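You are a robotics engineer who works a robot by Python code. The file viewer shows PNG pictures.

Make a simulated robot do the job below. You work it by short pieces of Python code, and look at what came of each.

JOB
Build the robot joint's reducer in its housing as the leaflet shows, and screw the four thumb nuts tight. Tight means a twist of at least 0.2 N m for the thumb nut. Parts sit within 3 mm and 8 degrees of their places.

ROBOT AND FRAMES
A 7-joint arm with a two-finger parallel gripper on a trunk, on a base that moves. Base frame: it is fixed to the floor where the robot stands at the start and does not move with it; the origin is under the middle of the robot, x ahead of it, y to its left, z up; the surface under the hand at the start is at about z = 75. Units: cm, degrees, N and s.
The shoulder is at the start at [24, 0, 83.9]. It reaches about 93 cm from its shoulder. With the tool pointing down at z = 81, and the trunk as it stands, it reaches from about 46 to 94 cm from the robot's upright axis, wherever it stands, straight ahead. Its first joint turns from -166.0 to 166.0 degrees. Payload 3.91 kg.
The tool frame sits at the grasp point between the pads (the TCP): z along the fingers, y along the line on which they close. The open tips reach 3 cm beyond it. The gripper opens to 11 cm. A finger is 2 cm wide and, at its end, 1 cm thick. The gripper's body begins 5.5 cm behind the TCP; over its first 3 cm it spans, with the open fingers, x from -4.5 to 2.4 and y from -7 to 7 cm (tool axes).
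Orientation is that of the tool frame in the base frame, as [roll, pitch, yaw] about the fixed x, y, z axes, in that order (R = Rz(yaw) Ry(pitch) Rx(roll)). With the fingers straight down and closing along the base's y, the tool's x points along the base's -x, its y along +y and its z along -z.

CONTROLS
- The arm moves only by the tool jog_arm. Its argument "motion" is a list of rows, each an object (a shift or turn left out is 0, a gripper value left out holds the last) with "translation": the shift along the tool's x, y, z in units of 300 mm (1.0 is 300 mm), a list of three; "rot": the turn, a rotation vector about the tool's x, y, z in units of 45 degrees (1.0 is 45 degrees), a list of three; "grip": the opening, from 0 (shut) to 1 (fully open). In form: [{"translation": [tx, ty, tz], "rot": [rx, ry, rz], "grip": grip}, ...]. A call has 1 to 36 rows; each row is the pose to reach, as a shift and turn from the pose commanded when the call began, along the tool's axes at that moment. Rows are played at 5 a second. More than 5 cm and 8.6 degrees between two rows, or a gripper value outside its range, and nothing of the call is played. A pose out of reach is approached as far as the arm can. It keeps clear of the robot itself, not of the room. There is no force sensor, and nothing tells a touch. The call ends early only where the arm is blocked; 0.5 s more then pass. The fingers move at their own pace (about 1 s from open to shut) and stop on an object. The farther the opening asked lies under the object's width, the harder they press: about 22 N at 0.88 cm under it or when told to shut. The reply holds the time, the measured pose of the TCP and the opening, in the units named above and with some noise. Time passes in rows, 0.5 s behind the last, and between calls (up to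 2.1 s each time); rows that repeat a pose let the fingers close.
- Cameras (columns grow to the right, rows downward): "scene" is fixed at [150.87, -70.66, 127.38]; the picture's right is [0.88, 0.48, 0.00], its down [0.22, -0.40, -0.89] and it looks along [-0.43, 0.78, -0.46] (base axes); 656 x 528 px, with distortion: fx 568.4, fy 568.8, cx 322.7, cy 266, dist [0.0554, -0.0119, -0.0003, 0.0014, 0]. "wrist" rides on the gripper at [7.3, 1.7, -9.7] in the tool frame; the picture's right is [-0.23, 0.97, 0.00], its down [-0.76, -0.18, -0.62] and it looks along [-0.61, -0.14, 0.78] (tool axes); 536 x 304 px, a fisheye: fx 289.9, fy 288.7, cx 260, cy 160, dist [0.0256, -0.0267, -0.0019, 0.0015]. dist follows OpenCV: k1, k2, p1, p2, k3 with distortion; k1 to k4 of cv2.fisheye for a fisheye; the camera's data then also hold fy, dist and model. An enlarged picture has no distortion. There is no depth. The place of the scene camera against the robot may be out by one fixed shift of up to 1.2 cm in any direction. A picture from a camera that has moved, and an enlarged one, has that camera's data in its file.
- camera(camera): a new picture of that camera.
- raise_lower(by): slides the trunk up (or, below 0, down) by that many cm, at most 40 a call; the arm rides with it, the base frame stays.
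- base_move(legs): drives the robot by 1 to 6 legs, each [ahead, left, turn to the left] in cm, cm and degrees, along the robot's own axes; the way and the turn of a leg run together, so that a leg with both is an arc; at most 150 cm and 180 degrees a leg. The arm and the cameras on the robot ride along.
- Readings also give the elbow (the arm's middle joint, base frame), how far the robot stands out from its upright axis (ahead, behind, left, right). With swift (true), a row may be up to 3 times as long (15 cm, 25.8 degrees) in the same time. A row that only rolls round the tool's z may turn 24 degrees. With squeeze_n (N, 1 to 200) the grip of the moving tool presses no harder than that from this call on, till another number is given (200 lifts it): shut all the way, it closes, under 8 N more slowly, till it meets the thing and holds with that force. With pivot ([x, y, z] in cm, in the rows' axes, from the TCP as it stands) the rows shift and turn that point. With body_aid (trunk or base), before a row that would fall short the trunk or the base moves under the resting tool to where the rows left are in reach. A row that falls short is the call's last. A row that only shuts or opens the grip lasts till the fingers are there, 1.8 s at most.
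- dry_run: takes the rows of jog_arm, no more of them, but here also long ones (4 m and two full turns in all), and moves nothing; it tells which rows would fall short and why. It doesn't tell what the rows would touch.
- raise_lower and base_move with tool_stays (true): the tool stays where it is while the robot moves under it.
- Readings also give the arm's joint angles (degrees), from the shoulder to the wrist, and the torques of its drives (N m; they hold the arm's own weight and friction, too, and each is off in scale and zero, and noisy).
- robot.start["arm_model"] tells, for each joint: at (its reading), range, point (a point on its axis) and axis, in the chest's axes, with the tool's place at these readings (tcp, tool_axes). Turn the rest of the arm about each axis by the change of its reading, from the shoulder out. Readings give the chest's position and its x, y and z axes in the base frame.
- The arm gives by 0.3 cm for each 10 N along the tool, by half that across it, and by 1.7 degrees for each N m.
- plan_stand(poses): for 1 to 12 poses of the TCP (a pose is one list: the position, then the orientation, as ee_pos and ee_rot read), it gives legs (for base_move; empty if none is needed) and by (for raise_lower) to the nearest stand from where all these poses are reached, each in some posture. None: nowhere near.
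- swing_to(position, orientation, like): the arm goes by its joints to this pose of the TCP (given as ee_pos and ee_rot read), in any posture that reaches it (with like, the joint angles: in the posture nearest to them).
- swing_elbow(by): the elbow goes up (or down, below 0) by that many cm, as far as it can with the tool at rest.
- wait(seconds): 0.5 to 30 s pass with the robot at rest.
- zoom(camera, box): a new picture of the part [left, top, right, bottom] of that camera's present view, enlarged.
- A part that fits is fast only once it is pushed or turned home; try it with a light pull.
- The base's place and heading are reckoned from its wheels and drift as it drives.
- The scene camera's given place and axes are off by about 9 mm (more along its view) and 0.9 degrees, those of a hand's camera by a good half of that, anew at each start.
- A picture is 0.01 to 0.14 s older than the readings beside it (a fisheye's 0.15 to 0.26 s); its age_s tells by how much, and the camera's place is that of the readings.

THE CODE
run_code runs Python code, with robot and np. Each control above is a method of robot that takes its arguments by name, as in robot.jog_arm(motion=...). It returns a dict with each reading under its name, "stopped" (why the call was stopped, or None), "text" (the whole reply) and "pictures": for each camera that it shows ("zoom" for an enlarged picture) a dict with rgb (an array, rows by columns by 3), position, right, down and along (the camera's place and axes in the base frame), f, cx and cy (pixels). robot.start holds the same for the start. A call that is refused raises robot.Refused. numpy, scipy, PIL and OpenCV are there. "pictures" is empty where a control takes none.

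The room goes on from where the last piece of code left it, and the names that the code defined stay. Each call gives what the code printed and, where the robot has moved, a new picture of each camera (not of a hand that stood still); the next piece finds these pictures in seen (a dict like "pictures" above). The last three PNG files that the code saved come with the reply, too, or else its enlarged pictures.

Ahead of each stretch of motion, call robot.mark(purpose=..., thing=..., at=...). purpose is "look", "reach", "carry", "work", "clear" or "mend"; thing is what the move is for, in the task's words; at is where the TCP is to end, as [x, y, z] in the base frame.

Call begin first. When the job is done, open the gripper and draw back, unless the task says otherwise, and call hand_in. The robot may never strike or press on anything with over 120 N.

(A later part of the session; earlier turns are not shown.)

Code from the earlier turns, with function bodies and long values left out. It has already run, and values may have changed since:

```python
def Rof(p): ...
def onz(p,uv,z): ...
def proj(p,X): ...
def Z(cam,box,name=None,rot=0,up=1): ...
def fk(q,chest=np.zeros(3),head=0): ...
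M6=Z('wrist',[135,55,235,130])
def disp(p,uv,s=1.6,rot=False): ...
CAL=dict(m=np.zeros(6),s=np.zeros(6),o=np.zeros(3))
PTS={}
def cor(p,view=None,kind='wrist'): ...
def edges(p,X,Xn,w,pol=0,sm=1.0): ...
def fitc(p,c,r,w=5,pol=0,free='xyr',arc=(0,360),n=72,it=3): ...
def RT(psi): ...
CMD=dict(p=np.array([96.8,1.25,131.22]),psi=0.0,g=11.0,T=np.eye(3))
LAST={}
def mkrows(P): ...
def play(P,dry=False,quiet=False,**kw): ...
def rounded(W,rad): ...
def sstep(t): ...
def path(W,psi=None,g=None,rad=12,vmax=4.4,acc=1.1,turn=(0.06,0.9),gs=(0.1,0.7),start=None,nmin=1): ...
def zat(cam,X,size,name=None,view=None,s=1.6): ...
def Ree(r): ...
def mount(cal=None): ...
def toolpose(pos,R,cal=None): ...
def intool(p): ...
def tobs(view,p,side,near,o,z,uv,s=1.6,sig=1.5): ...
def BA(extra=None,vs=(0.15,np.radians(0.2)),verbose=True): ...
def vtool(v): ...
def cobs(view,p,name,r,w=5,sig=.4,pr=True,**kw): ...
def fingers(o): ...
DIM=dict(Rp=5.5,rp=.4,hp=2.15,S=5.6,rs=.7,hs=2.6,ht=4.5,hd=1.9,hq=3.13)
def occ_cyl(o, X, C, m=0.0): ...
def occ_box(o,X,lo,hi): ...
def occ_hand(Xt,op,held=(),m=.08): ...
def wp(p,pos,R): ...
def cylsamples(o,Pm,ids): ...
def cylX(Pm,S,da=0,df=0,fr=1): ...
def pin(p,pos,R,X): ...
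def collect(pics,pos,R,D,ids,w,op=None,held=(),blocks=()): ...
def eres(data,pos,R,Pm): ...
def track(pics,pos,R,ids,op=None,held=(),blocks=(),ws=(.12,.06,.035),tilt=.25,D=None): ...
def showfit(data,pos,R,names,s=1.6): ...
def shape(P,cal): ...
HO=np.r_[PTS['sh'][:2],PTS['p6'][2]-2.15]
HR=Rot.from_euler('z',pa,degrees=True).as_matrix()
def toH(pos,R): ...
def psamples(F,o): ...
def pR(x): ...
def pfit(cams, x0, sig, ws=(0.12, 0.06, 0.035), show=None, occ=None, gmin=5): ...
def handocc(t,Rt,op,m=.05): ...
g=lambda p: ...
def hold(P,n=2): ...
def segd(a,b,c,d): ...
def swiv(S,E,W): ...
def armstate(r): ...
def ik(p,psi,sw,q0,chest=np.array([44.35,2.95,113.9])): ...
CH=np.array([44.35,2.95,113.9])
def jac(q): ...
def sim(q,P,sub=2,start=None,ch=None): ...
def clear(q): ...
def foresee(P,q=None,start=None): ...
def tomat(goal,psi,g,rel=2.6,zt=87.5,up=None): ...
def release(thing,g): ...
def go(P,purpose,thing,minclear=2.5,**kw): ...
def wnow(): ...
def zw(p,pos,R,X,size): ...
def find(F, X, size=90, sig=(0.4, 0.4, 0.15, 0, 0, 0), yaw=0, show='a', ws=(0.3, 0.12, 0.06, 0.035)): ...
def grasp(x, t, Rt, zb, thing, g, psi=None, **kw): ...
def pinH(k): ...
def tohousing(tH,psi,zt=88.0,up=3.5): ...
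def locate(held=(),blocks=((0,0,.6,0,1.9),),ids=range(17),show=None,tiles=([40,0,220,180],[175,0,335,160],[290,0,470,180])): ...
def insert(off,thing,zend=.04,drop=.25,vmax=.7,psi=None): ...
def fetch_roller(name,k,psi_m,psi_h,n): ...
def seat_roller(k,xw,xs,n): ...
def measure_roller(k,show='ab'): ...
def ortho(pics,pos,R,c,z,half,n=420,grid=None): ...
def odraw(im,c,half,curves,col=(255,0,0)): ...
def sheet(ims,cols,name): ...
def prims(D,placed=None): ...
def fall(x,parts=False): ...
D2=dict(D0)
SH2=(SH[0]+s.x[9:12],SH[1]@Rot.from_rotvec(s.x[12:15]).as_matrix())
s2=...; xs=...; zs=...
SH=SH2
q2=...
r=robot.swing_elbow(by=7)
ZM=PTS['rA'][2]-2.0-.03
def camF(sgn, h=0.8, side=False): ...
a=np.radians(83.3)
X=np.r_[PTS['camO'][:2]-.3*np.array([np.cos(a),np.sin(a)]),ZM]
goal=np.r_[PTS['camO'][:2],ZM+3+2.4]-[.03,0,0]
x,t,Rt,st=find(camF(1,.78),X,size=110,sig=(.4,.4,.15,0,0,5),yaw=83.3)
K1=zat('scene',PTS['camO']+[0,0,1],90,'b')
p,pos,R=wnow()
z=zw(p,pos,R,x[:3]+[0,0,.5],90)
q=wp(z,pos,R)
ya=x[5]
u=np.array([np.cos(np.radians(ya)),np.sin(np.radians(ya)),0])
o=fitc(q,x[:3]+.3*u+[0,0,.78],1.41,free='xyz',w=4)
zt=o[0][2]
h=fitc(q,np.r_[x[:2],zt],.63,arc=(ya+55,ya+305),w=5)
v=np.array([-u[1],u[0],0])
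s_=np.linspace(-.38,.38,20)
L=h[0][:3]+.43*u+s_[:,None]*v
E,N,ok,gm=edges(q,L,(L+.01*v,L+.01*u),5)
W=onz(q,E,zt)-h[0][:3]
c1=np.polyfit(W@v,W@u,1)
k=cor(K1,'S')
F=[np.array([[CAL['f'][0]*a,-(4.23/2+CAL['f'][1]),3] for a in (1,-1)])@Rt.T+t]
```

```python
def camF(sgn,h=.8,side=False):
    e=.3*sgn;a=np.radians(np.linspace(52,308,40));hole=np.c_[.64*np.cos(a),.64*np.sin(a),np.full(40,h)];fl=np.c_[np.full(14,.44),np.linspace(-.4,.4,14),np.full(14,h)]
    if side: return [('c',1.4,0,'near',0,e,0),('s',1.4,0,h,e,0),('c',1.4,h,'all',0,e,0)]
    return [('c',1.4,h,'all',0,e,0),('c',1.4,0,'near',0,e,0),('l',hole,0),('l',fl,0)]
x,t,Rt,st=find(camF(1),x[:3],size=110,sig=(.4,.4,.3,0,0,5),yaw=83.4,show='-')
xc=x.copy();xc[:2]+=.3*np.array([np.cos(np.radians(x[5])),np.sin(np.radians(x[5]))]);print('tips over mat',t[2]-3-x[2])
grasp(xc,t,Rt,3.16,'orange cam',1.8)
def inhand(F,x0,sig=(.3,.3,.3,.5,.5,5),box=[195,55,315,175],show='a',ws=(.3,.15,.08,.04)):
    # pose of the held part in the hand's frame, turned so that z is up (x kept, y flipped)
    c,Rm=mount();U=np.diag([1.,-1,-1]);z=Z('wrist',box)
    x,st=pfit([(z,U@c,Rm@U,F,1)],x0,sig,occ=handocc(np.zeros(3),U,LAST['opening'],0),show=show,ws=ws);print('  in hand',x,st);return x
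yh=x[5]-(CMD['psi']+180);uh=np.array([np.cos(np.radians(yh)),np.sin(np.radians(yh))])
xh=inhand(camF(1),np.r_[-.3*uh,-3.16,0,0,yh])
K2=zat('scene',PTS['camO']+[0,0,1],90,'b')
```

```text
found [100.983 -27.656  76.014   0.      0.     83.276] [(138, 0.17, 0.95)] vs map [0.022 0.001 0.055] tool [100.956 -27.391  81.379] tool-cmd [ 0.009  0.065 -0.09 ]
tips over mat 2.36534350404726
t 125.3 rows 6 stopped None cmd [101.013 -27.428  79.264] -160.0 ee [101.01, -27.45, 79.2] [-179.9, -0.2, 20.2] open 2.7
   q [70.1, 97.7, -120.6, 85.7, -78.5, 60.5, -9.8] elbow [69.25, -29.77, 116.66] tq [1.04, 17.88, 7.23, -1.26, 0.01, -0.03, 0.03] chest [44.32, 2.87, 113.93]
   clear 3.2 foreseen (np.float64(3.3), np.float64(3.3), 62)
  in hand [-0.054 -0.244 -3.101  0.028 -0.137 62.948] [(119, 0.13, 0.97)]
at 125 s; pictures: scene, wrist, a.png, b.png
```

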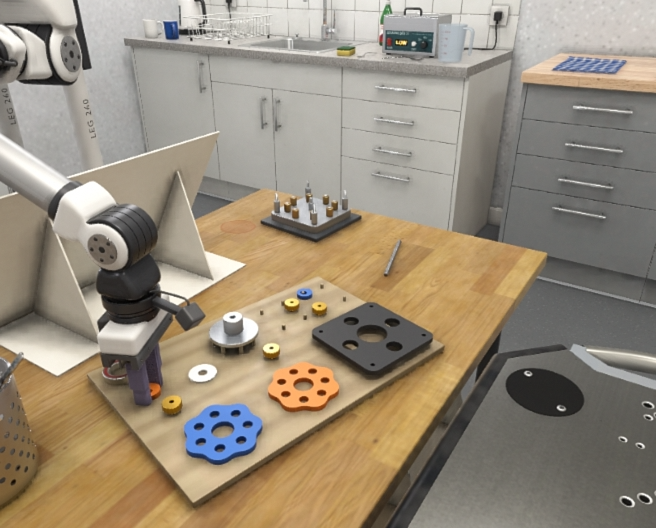

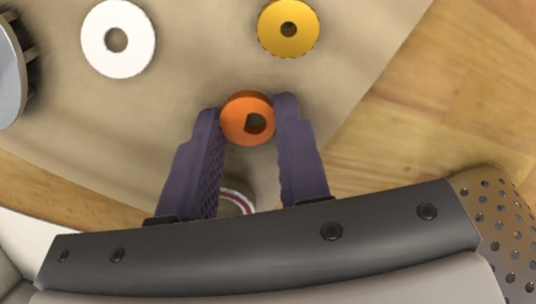

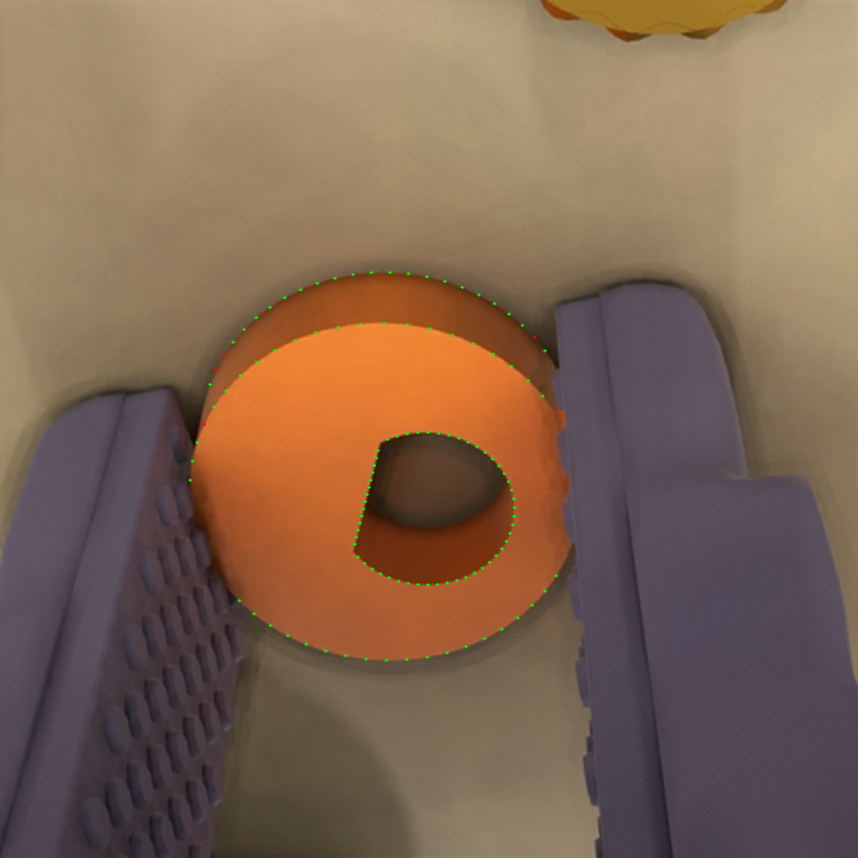

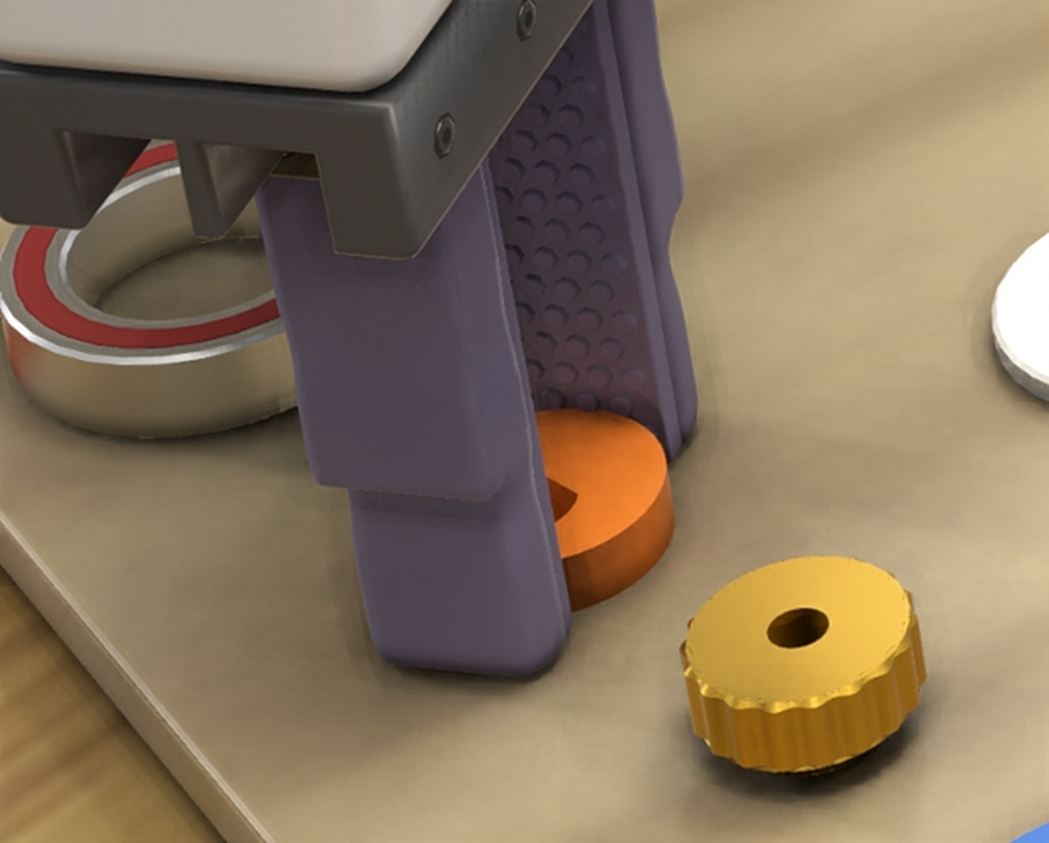

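```python
def Rz2(a): a=np.radians(a);return np.array([[np.cos(a),-np.sin(a),0],[np.sin(a),np.cos(a),0],[0,0,1]])
HA=np.degrees(np.arctan2(HR[1,0],HR[0,0]))
def toolfor(xh,posH,yawH,near):
    th=yawH-xh[5];psi=th+HA-180-.15;psi=near+(psi-near+180)%360-180
    return np.array(posH)-Rz2(th)@xh[:3],psi
def heldpose(xh,t,Rt):
    U=np.diag([1.,-1,-1]);Rp=Rt@U@pR(xh);yaw=np.degrees(np.arctan2(Rp[1,0],Rp[0,0]));n=Rp[:,2]
    return np.r_[t+Rt@U@xh[:3],np.degrees(-n[1]),np.degrees(n[0]),yaw]
OFFH=np.array([.11,.04,0.])
tH,psi=toolfor(xh,[0,0,3.7],-90,16);print(tH,psi)
go(hold(tohousing(tH,psi),1),'carry','orange cam')
TILES=([60,0,240,180],[165,0,345,180],[270,0,450,180])
def held_cyl(xh,r,h,e=0): 
    c=xh[:3]+Rz2(xh[5])@[e,0,0];return (c[0],-c[1],r,-c[2]-h,-c[2])
p,pos,R,t,Rt,st=locate([held_cyl(xh,1.4,.8,.3)],tiles=TILES,show='---' and None)
xh=inhand(camF(1),xh);xp=heldpose(xh,t,Rt);print('cam in H',xp)
zs=Z('scene',[275,170,345,226]);xs,s2=pfit([(zs,*SH,camF(1,side=True),1)],xp,[.3,.3,.3,0,0,0],occ=handocc(t,Rt,LAST['opening'],0),show='b');print('scene',xs[:3]-xp[:3],SH[1][:2]@(xs[:3]-xp[:3]),s2)
```

```text
[ 0.063 -0.242  6.801] 16.230046951741542
Traceback (most recent call last):
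  File "code46", line 12, in <module>
    go(hold(tohousing(tH,psi),1),'carry','orange cam')
    ~~^^^^^^^^^^^^^^^^^^^^^^^^^^^^^^^^^^^^^^^^^^^^^^^^
  File "code30", line 5, in go
    f=foresee(P);d=play(P,dry=True)
                   ~~~~^^^^^^^^^^^^
  File "code15", line 16, in play
    if dry: return robot.dry_run(motion=rows)['text']
                   ~~~~~~~~~~~~~^^^^^^^^^^^^^
Refused: the rows must be a list of 1 to 36 entries
at 125 s; pictures: none, as the robot has not moved
```

```python
def path(W,psi=None,g=None,rad=12,vmax=4.4,acc=1.1,turn=(0.06,0.9),gs=(0.1,0.7),start=None,nmin=1):
    p0,psi0,g0=start if start else (CMD['p'],CMD['psi'],CMD['g'])
    psi=psi0 if psi is None else psi;g=g0 if g is None else g
    C=rounded([p0]+list(W),rad);s=np.r_[0,np.cumsum(np.linalg.norm(np.diff(C,axis=0),axis=1))];L=max(s[-1],1e-6);lin=.6 if abs(psi-psi0)<80 else .9
    for n in range(nmin,80):
        k=np.arange(n)+.5;v=np.minimum(np.minimum(k,n-k)*acc,vmax)
        if v.sum()<L: continue
        u=np.cumsum(v)/v.sum();t=(np.arange(n)+1)/n
        x=np.clip((t-turn[0])/(turn[1]-turn[0]),0,1);ps=psi0+(psi-psi0)*(lin*x+(1-lin)*sstep(x))
        if np.abs(np.diff(np.r_[psi0,ps])).max()<=8.3: break
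    return [(np.array([np.interp(ui*L,s,C[:,j]) for j in range(3)]),float(a),float(g0+(g-g0)*sstep((ti-gs[0])/(gs[1]-gs[0])))) for ui,a,ti in zip(u,ps,t)]
def tohousing(tH,psi,zt=88.0,up=3.5,turn=(.11,.93),nh=3):
    a=CMD['p'].copy();goal=HO+HR@np.array(tH)-OFFH
    return hold(path([np.r_[a[:2],zt-.5],[101,19,zt],np.r_[goal[:2],max(zt,goal[2]+2)],goal],psi=psi,rad=[up,12,2.5],turn=turn),nh)
P=tohousing(tH,psi);print(len(P))
go(P,'carry','orange cam')
TILES=([60,0,240,180],[165,0,345,180],[270,0,450,180])
def held_cyl(xh,r,h,e=0): 
    c=xh[:3]+Rz2(xh[5])@[e,0,0];return (c[0],-c[1],r,-c[2]-h,-c[2])
p,pos,R,t,Rt,st=locate([held_cyl(xh,1.4,.8,.3)],tiles=TILES)
xh=inhand(camF(1),xh);xp=heldpose(xh,t,Rt);print('cam in H',xp)
zs=Z('scene',[275,170,345,226]);xs,s2=pfit([(zs,*SH,camF(1,side=True),1)],xp,[.3,.3,.3,0,0,0],occ=handocc(t,Rt,LAST['opening'],0),show='b');print('scene',xs[:3]-xp[:3],SH[1][:2]@(xs[:3]-xp[:3]),s2)
```

```text
31
t 131.6 rows 31 stopped None cmd [89.766 37.2   84.673] 16.23 ee [89.93, 37.38, 84.65] [-180.0, -0.1, -163.8] open 2.7
   q [5.4, 95.4, -107.2, 103.0, -88.3, 72.3, -99.6] elbow [90.36, 2.71, 115.84] tq [1.37, 15.66, 8.89, -0.34, 0.05, -0.03, 0.14] chest [44.32, 2.87, 113.93]
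   clear 7.4 foreseen (np.float64(3.5), np.float64(7.4), 75)
  housing fit (477, 0.5, 0.77) tool in H [ 0.07  -0.174  6.764] [ 179.727    0.124 -153.004] vs readings [-0.066 -0.19  -0.027] vs cmd [ 0.129  0.106 -0.037]
  in hand [-0.06  -0.243 -3.114  0.093 -0.018 63.4  ] [(106, 0.12, 0.97)]
cam in H [  0.012   0.087   3.652   0.208  -0.013 -89.604]
scene [-0.012  0.014 -0.003] [-0.001 -0.006] [(38, 0.11, 0.97)]
at 132 s; pictures: scene, wrist, a.png, b.png
```

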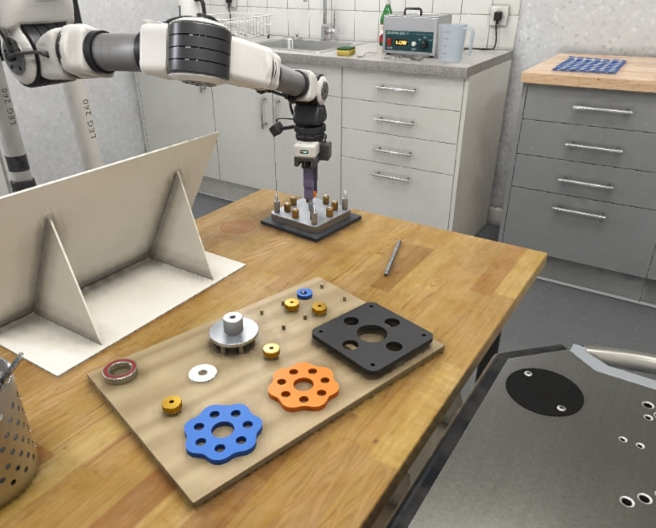

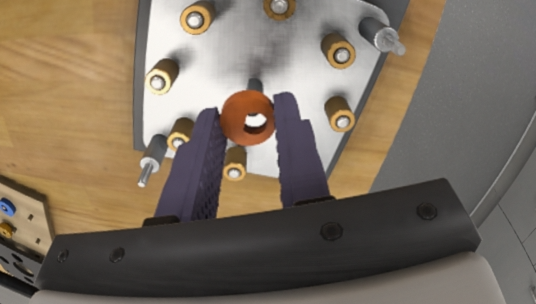

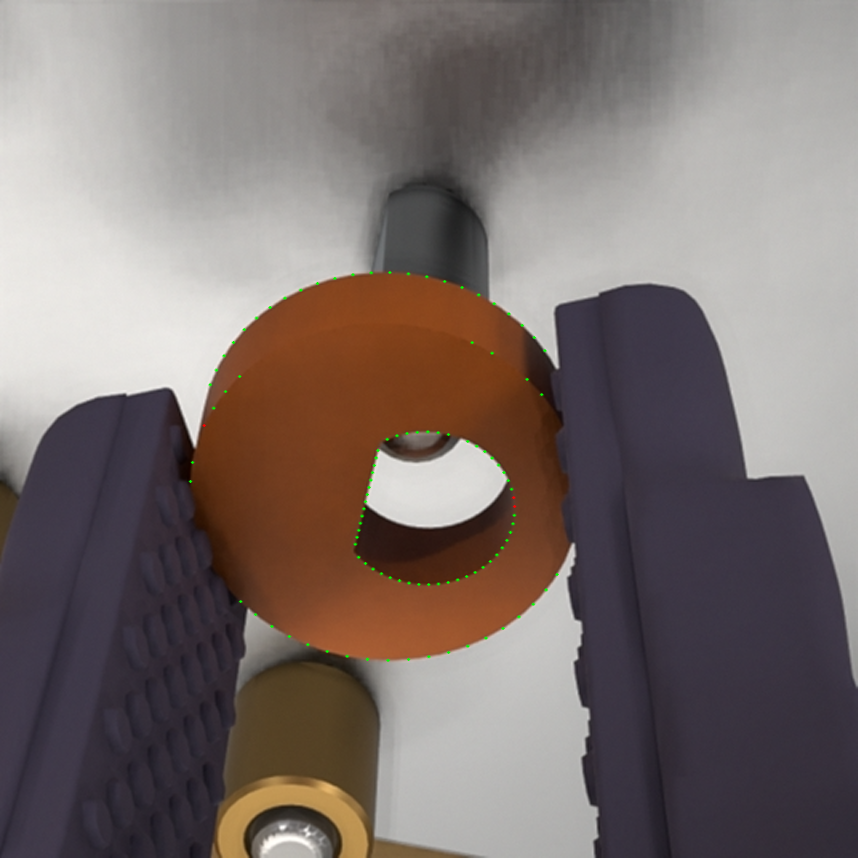

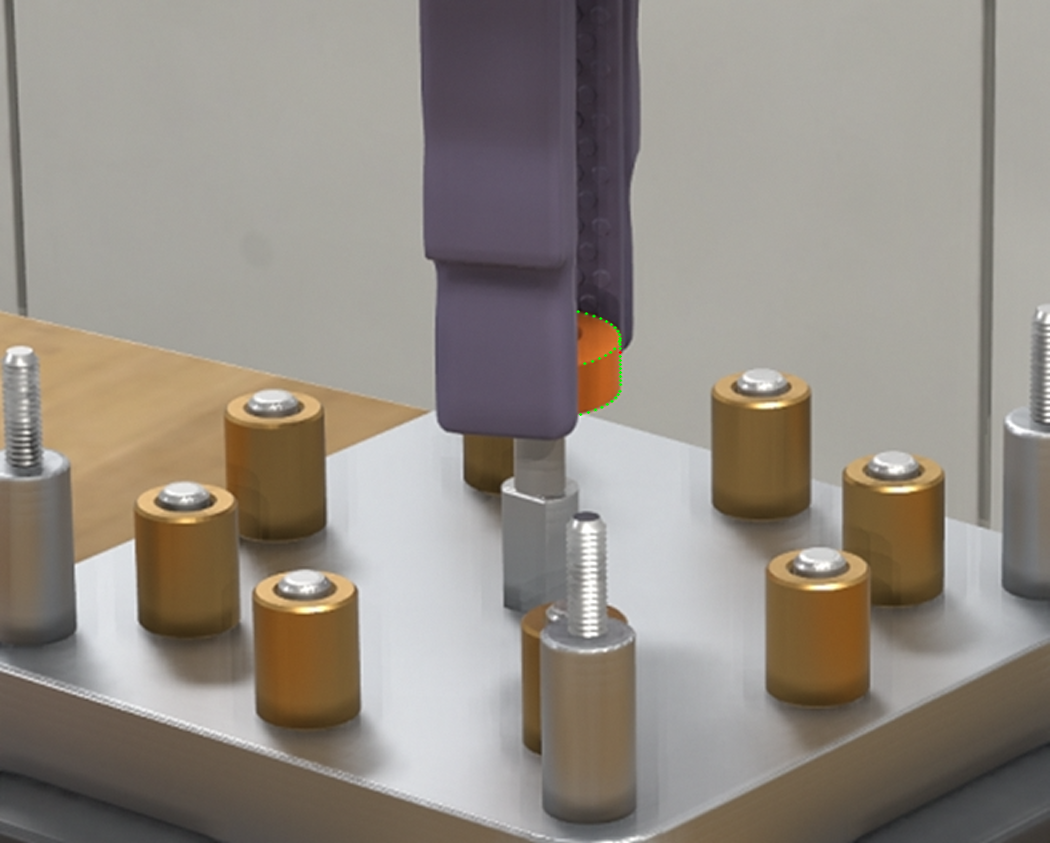

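```python
def nudge(d,thing,dpsi=0,purpose='carry',vmax=.6,nh=3,front=.5,**kw):
    # shift by d (housing axes); the sideways part is done early
    a=CMD['p'].copy();d=np.array(d,float);n=max(2,int(np.ceil(abs(d[2])/vmax))+1);u=np.arange(1,n+1)/n;uz=sstep(u);ux=np.clip(u/front,0,1) if n>3 else np.ones(n)
    P=[(a+HR@(d*[x,x,z]),CMD['psi']+dpsi*x,CMD['g']) for x,z in zip(ux,uz)]
    return go(hold(P,nh),purpose,thing,**kw)
def meas_cam(sgn,show='ab'):
    global xh
    p,pos,R,t,Rt,st=locate([held_cyl(xh,1.4,.8,.3*sgn)],tiles=TILES,blocks=BLK,ids=IDS)
    xh=inhand(camF(sgn),xh,show=show[0],ws=(.15,.08,.04));xp=heldpose(xh,t,Rt);print('cam in H',xp)
    zs=Z('scene',[275,170,345,226]);xs,s2=pfit([(zs,*SH,camF(sgn,side=True),1)],xp,[.3,.3,.3,0,0,0],occ=handocc(t,Rt,LAST['opening'],0),show=show[1],ws=(.08,.05));print('scene minus wrist',SH[1][:2]@(xs[:3]-xp[:3]),s2)
    return xp
BLK=[(0,0,.6,0,1.9)];IDS=list(range(17))
nudge([-xp[0]+.005,-xp[1]-.005,2.15-xp[2]],'orange cam',dpsi=-.3)
xp=meas_cam(1)
```

```text
t 133.1 rows 7 stopped None cmd [89.742 37.111 83.171] 15.93 ee [89.92, 36.98, 83.33] [-180.0, -0.2, -163.9] open 2.7
   q [5.3, 94.3, -108.5, 102.8, -89.7, 71.2, -99.4] elbow [90.46, 3.07, 115.22] tq [0.73, 16.75, 8.92, 0.49, 0.06, -0.03, 0.04] chest [44.32, 2.88, 113.94]
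   clear 6.5 foreseen (np.float64(6.5), np.float64(6.5), 75)
  housing fit (435, 0.53, 0.75) tool in H [ 0.075 -0.409  5.308] [ 179.695    0.14  -153.067] vs readings [ 0.015 -0.134 -0.014] vs cmd [ 0.114 -0.038  0.009]
  in hand [-0.059 -0.244 -3.113  0.019 -0.084 63.245] [(105, 0.08, 0.99)]
cam in H [  0.016  -0.147   2.196   0.281   0.08  -89.822]
scene minus wrist [ 0.005 -0.011] [(38, 0.11, 0.97)]
at 133 s; pictures: scene, wrist, a.png, b.png
```

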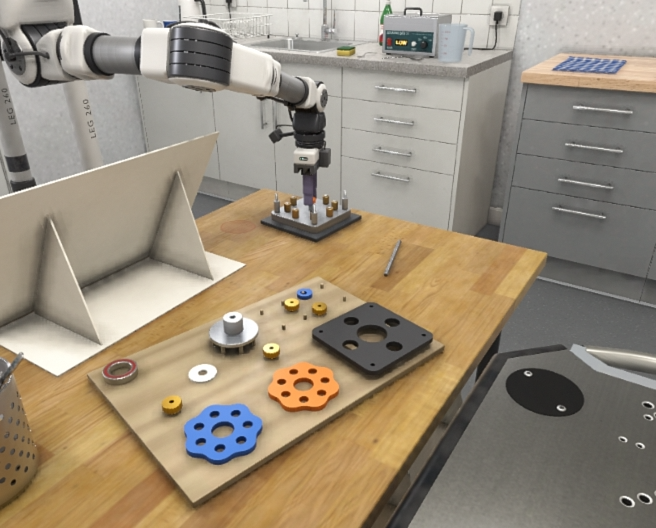

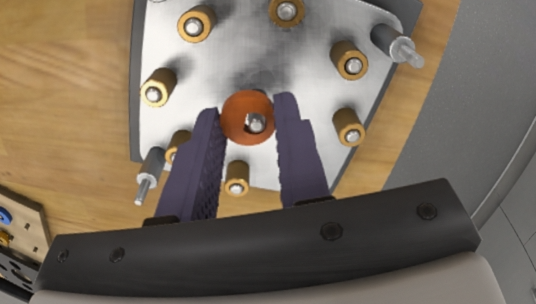

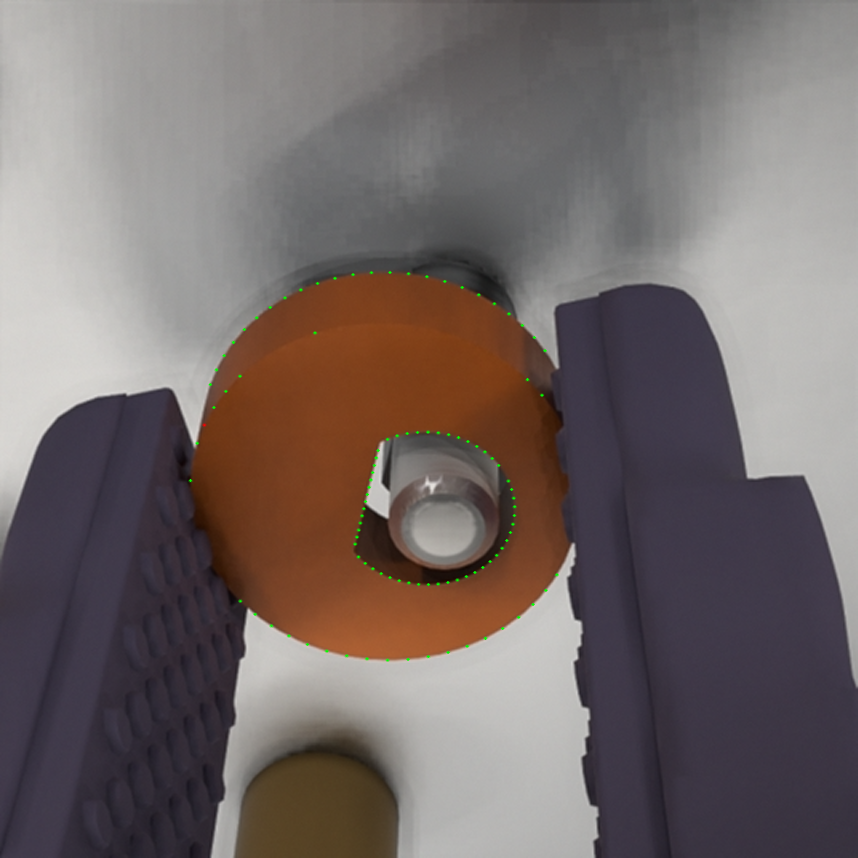

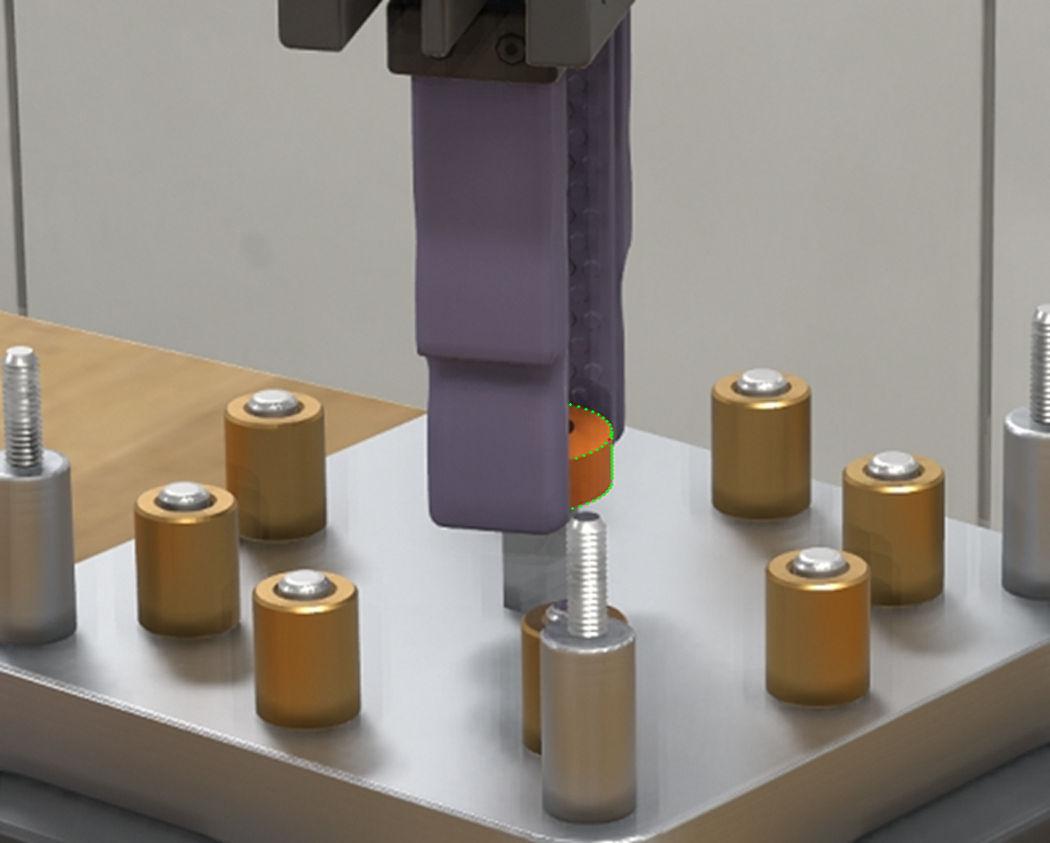

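```python
nudge([-xp[0],-xp[1]+.005,-.17],'orange cam',dpsi=-.15)
xp=meas_cam(1)
```

```text
t 134.2 rows 5 stopped None cmd [89.754 37.263 83.001] 15.78 ee [89.89, 37.3, 82.95] [-179.7, -0.2, -164.4] open 2.7
   q [4.8, 94.1, -108.6, 102.4, -89.7, 71.2, -98.9] elbow [90.56, 3.29, 115.31] tq [0.17, 15.58, 9.53, 0.21, -0.1, -0.58, 0.05] chest [44.32, 2.86, 113.94]
   clear 6.5 foreseen (np.float64(6.5), np.float64(6.5), 75)
  housing fit (436, 0.56, 0.75) tool in H [-0.015 -0.221  5.098] [ 179.876    0.075 -153.566] vs readings [-0.039 -0.246  0.038] vs cmd [ 0.049  0.011 -0.031]
  in hand [-0.057 -0.244 -3.109  0.033 -0.129 63.249] [(108, 0.12, 0.81)]
cam in H [ -0.072   0.03    1.989   0.057   0.089 -90.316]
scene minus wrist [0.004 0.007] [(37, 0.1, 0.92)]
at 134 s; pictures: scene, wrist, a.png, b.png
```

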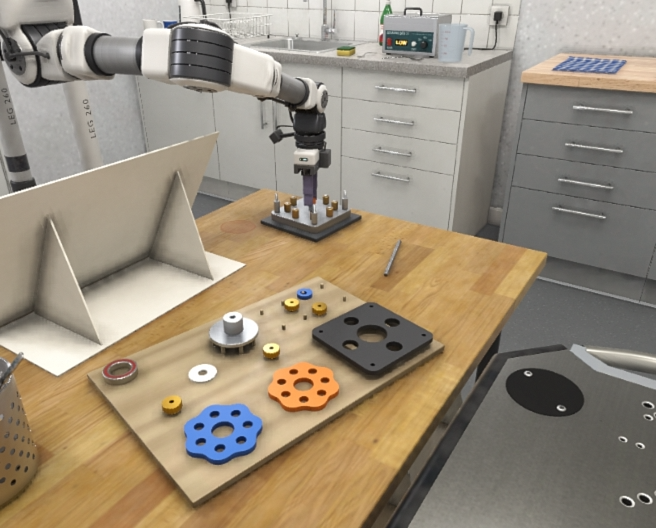

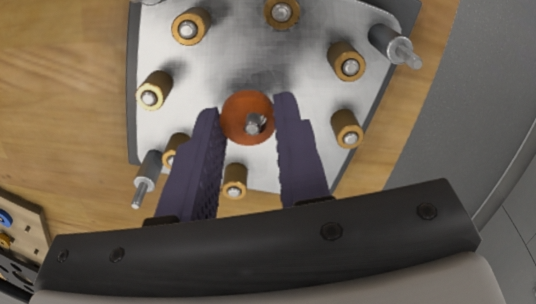

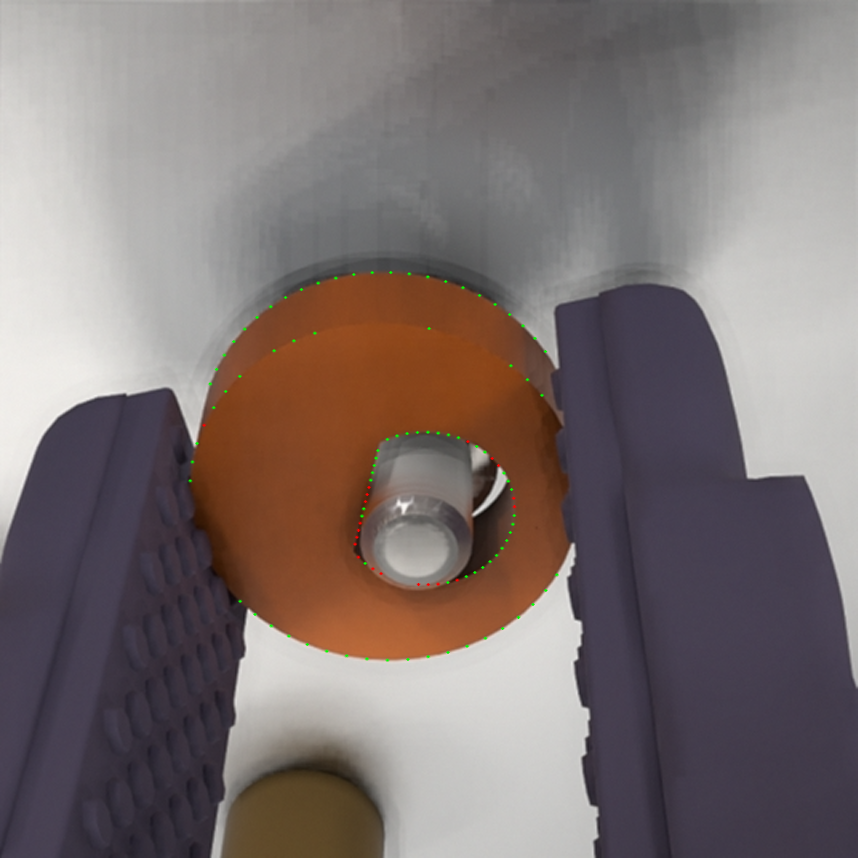

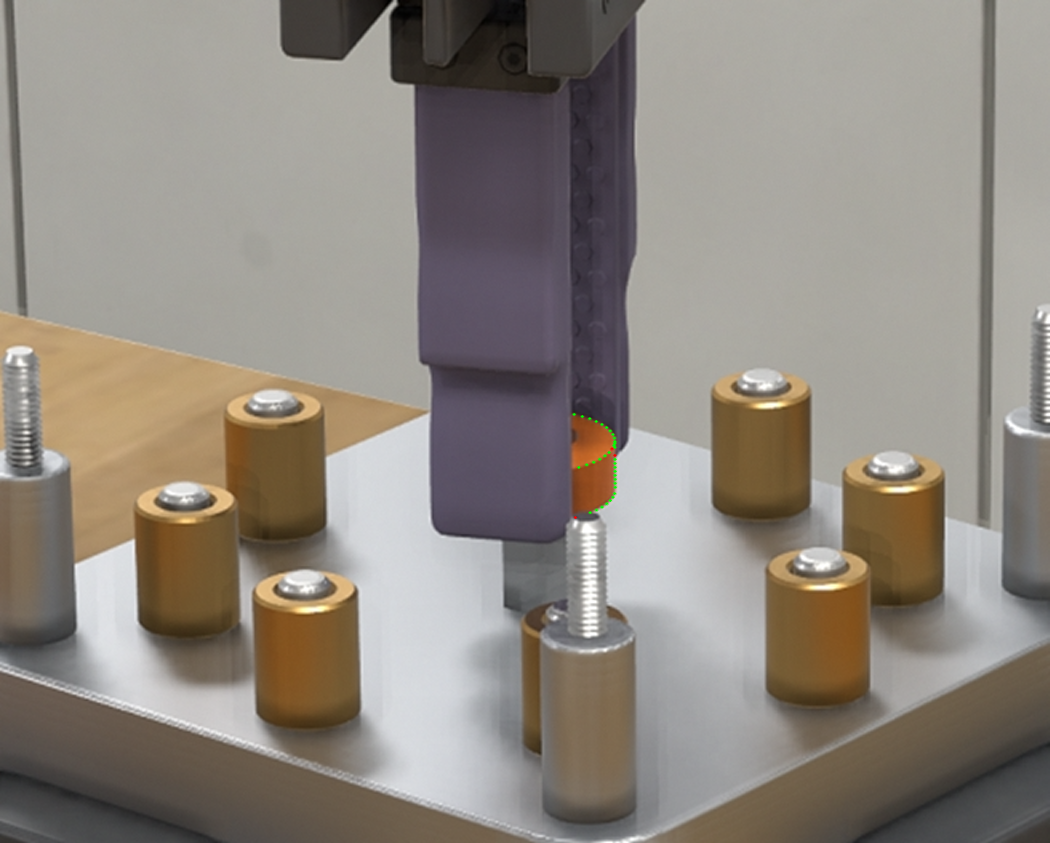

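```python
a=CMD['p'].copy()
P=[(a+HR@np.array(d),CMD['psi'],CMD['g']) for d in ([.04,-.01,-.02],[.06,-.02,-.1],[.07,-.02,-.25],[.07,-.02,-.4])]
go(hold(P,2),'carry','orange cam')
xp=meas_cam(1)
```

```text
t 135.5 rows 6 stopped None cmd [89.819 37.231 82.601] 15.78 ee [89.92, 37.31, 82.67] [-179.9, -0.2, -164.3] open 2.7
   q [5.0, 93.8, -108.9, 102.2, -90.0, 70.9, -99.1] elbow [90.68, 2.99, 115.38] tq [1.09, 16.32, 8.57, -0.44, -0.22, -0.03, 0.1] chest [44.31, 2.88, 113.93]
   clear 6.3 foreseen (np.float64(6.3), np.float64(6.3), 75)
  housing fit (439, 0.56, 0.71) tool in H [ 0.107 -0.246  4.765] [ 179.71     0.051 -153.495] vs readings [ 0.006 -0.23  -0.017] vs cmd [ 0.099 -0.003  0.036]
  in hand [-0.058 -0.244 -3.11   0.016 -0.113 63.064] [(102, 0.11, 0.87)]
cam in H [  0.045   0.013   1.656   0.217   0.178 -90.432]
scene minus wrist [0.005 0.006] [(37, 0.15, 0.89)]
at 136 s; pictures: scene, wrist, a.png, b.png
```

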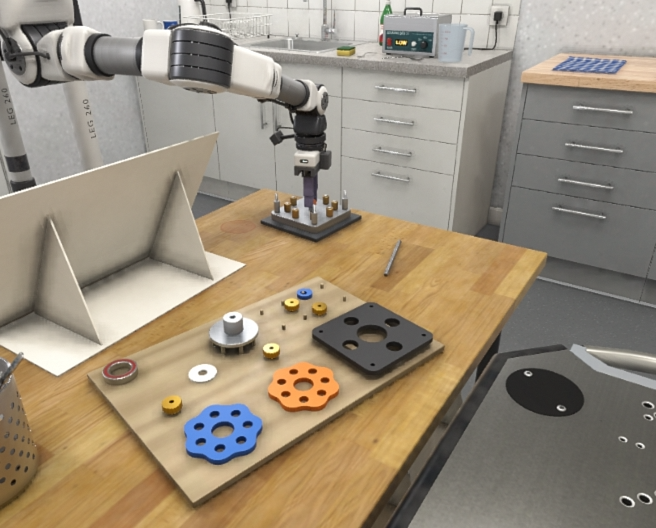

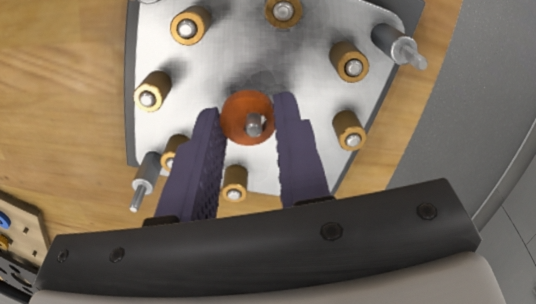

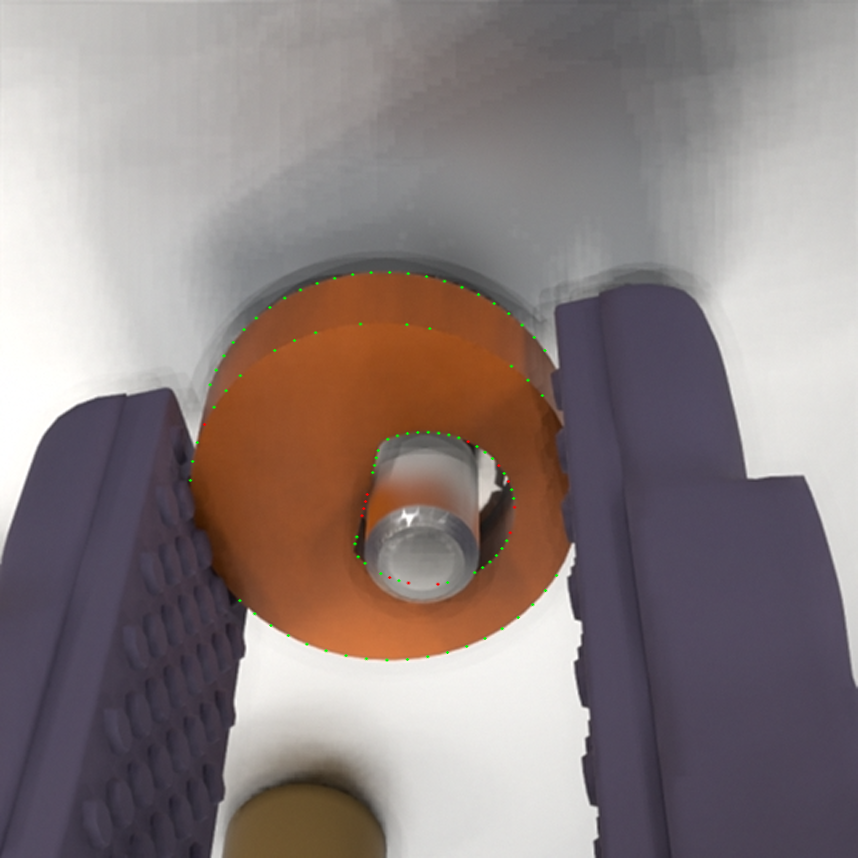

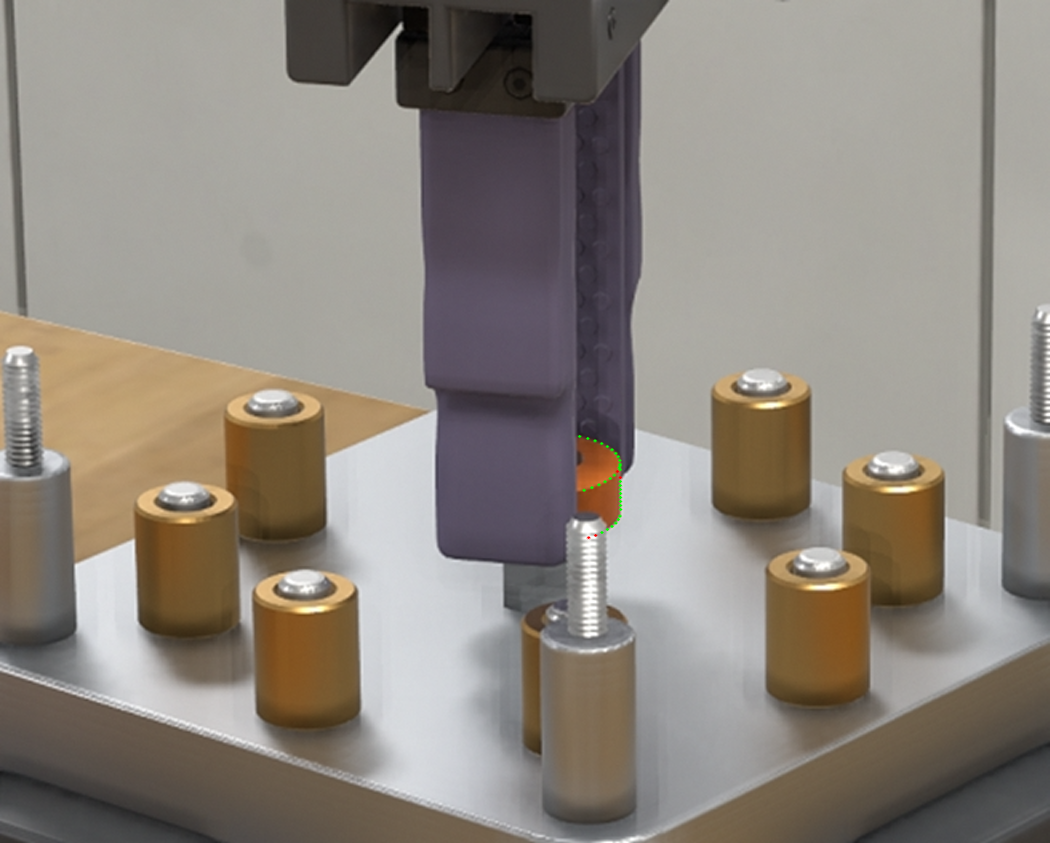

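```python
nudge([-.03,-.01,-xp[2]-.03],'orange cam',nh=2)
xp=meas_cam(1)
def cyc(th,Rr=.8,e=.3,Rp=5.5):
    # outline with a valley on +x ; th: 0..2pi, counter-clockwise
    z=Rp*np.exp(1j*th)-e*np.exp(8j*th);d=1j*(Rp*np.exp(1j*th)-8*e*np.exp(8j*th));z=z+Rr*1j*d/abs(d);return np.c_[z.real,z.imag]
DD=dict(Rr=.84,rc=1.44,rh=.63,Rh=3.1,h=.8)
def discF(blue,D=None,side=False,holes=True):
    D=D or DD;o=cyc(np.linspace(0,2*np.pi,140,endpoint=False),D['Rr']);F=[('p',np.c_[o,np.full(len(o),D['h'])],0),('c',D['rc'],D['h'],'all',0)]
    if holes: F+=[('c',D['rh'],D['h'],'all',0,D['Rh']*np.cos(a),D['Rh']*np.sin(a)) for a in (np.arange(7)+.5*blue)*2*np.pi/7]
    return F
q=cor(M6,'W2');DISC={}
for nm,cuv,huv,blue in (('dO',(636,550),(724,523),0),('dB',(226,503),(312,475),1)):
    c=onz(q,disp(M6,cuv),PTS['camO'][2])[0];h=onz(q,disp(M6,huv),PTS['camO'][2])[0];ya=np.degrees(np.arctan2(*(h-c)[1::-1]));cf=fitc(q,c,1.44)[0]
    hs=np.array([fitc(q,cf[:3]+np.linalg.norm(h-c)*Rz2(ya+360/7*k)[:,0],.63)[0] for k in range(7)]);z=((hs[:,0]-cf[0])+1j*(hs[:,1]-cf[1]))*np.exp(-2j*np.pi/7*np.arange(7))
    ya=np.degrees(np.angle(z.mean()))-180/7*blue;print(nm,cf,'holes r',hs[:,3].mean(),'R',abs(z).mean(),'yaw',ya)
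    for Rr in (.78,.82,.86):
        print('  ',Rr,pfit([(M6,q['position'],Rof(q),discF(blue,dict(DD,Rr=Rr,Rh=abs(z).mean()))[:1],1)],np.r_[cf[:3]-[0,0,.8],0,0,ya],[.1,.1,0,0,0,2],ws=(.2,.12),show='c'))
    DISC[nm]=np.r_[cf[:3]-[0,0,.8],0,0,ya]
```

```text
t 136.8 rows 6 stopped None cmd [89.788 37.226 80.914] 15.78 ee [89.88, 37.27, 81.08] [-179.9, -0.1, -164.4] open 2.7
   q [4.4, 92.5, -110.3, 101.4, -91.5, 69.7, -98.8] elbow [90.48, 3.29, 114.1] tq [0.48, 15.54, 8.2, 1.05, 0.03, -0.23, 0.06] chest [44.31, 2.86, 113.94]
   clear 5.5 foreseen (np.float64(5.4), np.float64(5.4), 75)
  housing fit (391, 0.58, 0.72) tool in H [ 0.075 -0.229  3.11 ] [ 179.863    0.128 -153.557] vs readings [-0.023 -0.121  0.062] vs cmd [0.102 0.024 0.068]
  in hand [-0.055 -0.247 -3.105  0.049 -0.069 63.59 ] [(93, 0.27, 0.82)]
cam in H [  0.017   0.027   0.006   0.105  -0.014 -89.967]
scene minus wrist [0.002 0.013] [(31, 0.29, 0.71)]
dO [118.915 -16.747  76.936   1.416] holes r 0.6407929463332227 R 3.0935509370381205 yaw 95.23827306659005
   0.78 (array([118.976, -16.741,  76.136,   0.   ,   0.   ,  95.356]), [(137, 1.42, 0.34)])
   0.82 (array([118.926, -16.75 ,  76.136,   0.   ,   0.   ,  95.229]), [(140, 0.83, 0.82)])
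   0.86 (array([118.916, -16.748,  76.136,   0.   ,   0.   ,  95.227]), [(140, 0.1, 1.0)])
dB [114.378 -28.911  76.936   1.415] holes r 0.6396358564569955 R 3.0945990732787365 yaw 69.52461586956323
   0.78 (array([114.438, -28.897,  76.136,   0.   ,   0.   ,  69.69 ]), [(135, 1.26, 0.36)])
   0.82 (array([114.387, -28.913,  76.136,   0.   ,   0.   ,  69.563]), [(140, 0.81, 0.84)])
   0.86 (array([114.377, -28.911,  76.136,   0.   ,   0.   ,  69.546]), [(140, 0.09, 1.0)])
at 137 s; pictures: scene, wrist, a.png, b.png, c.png
```

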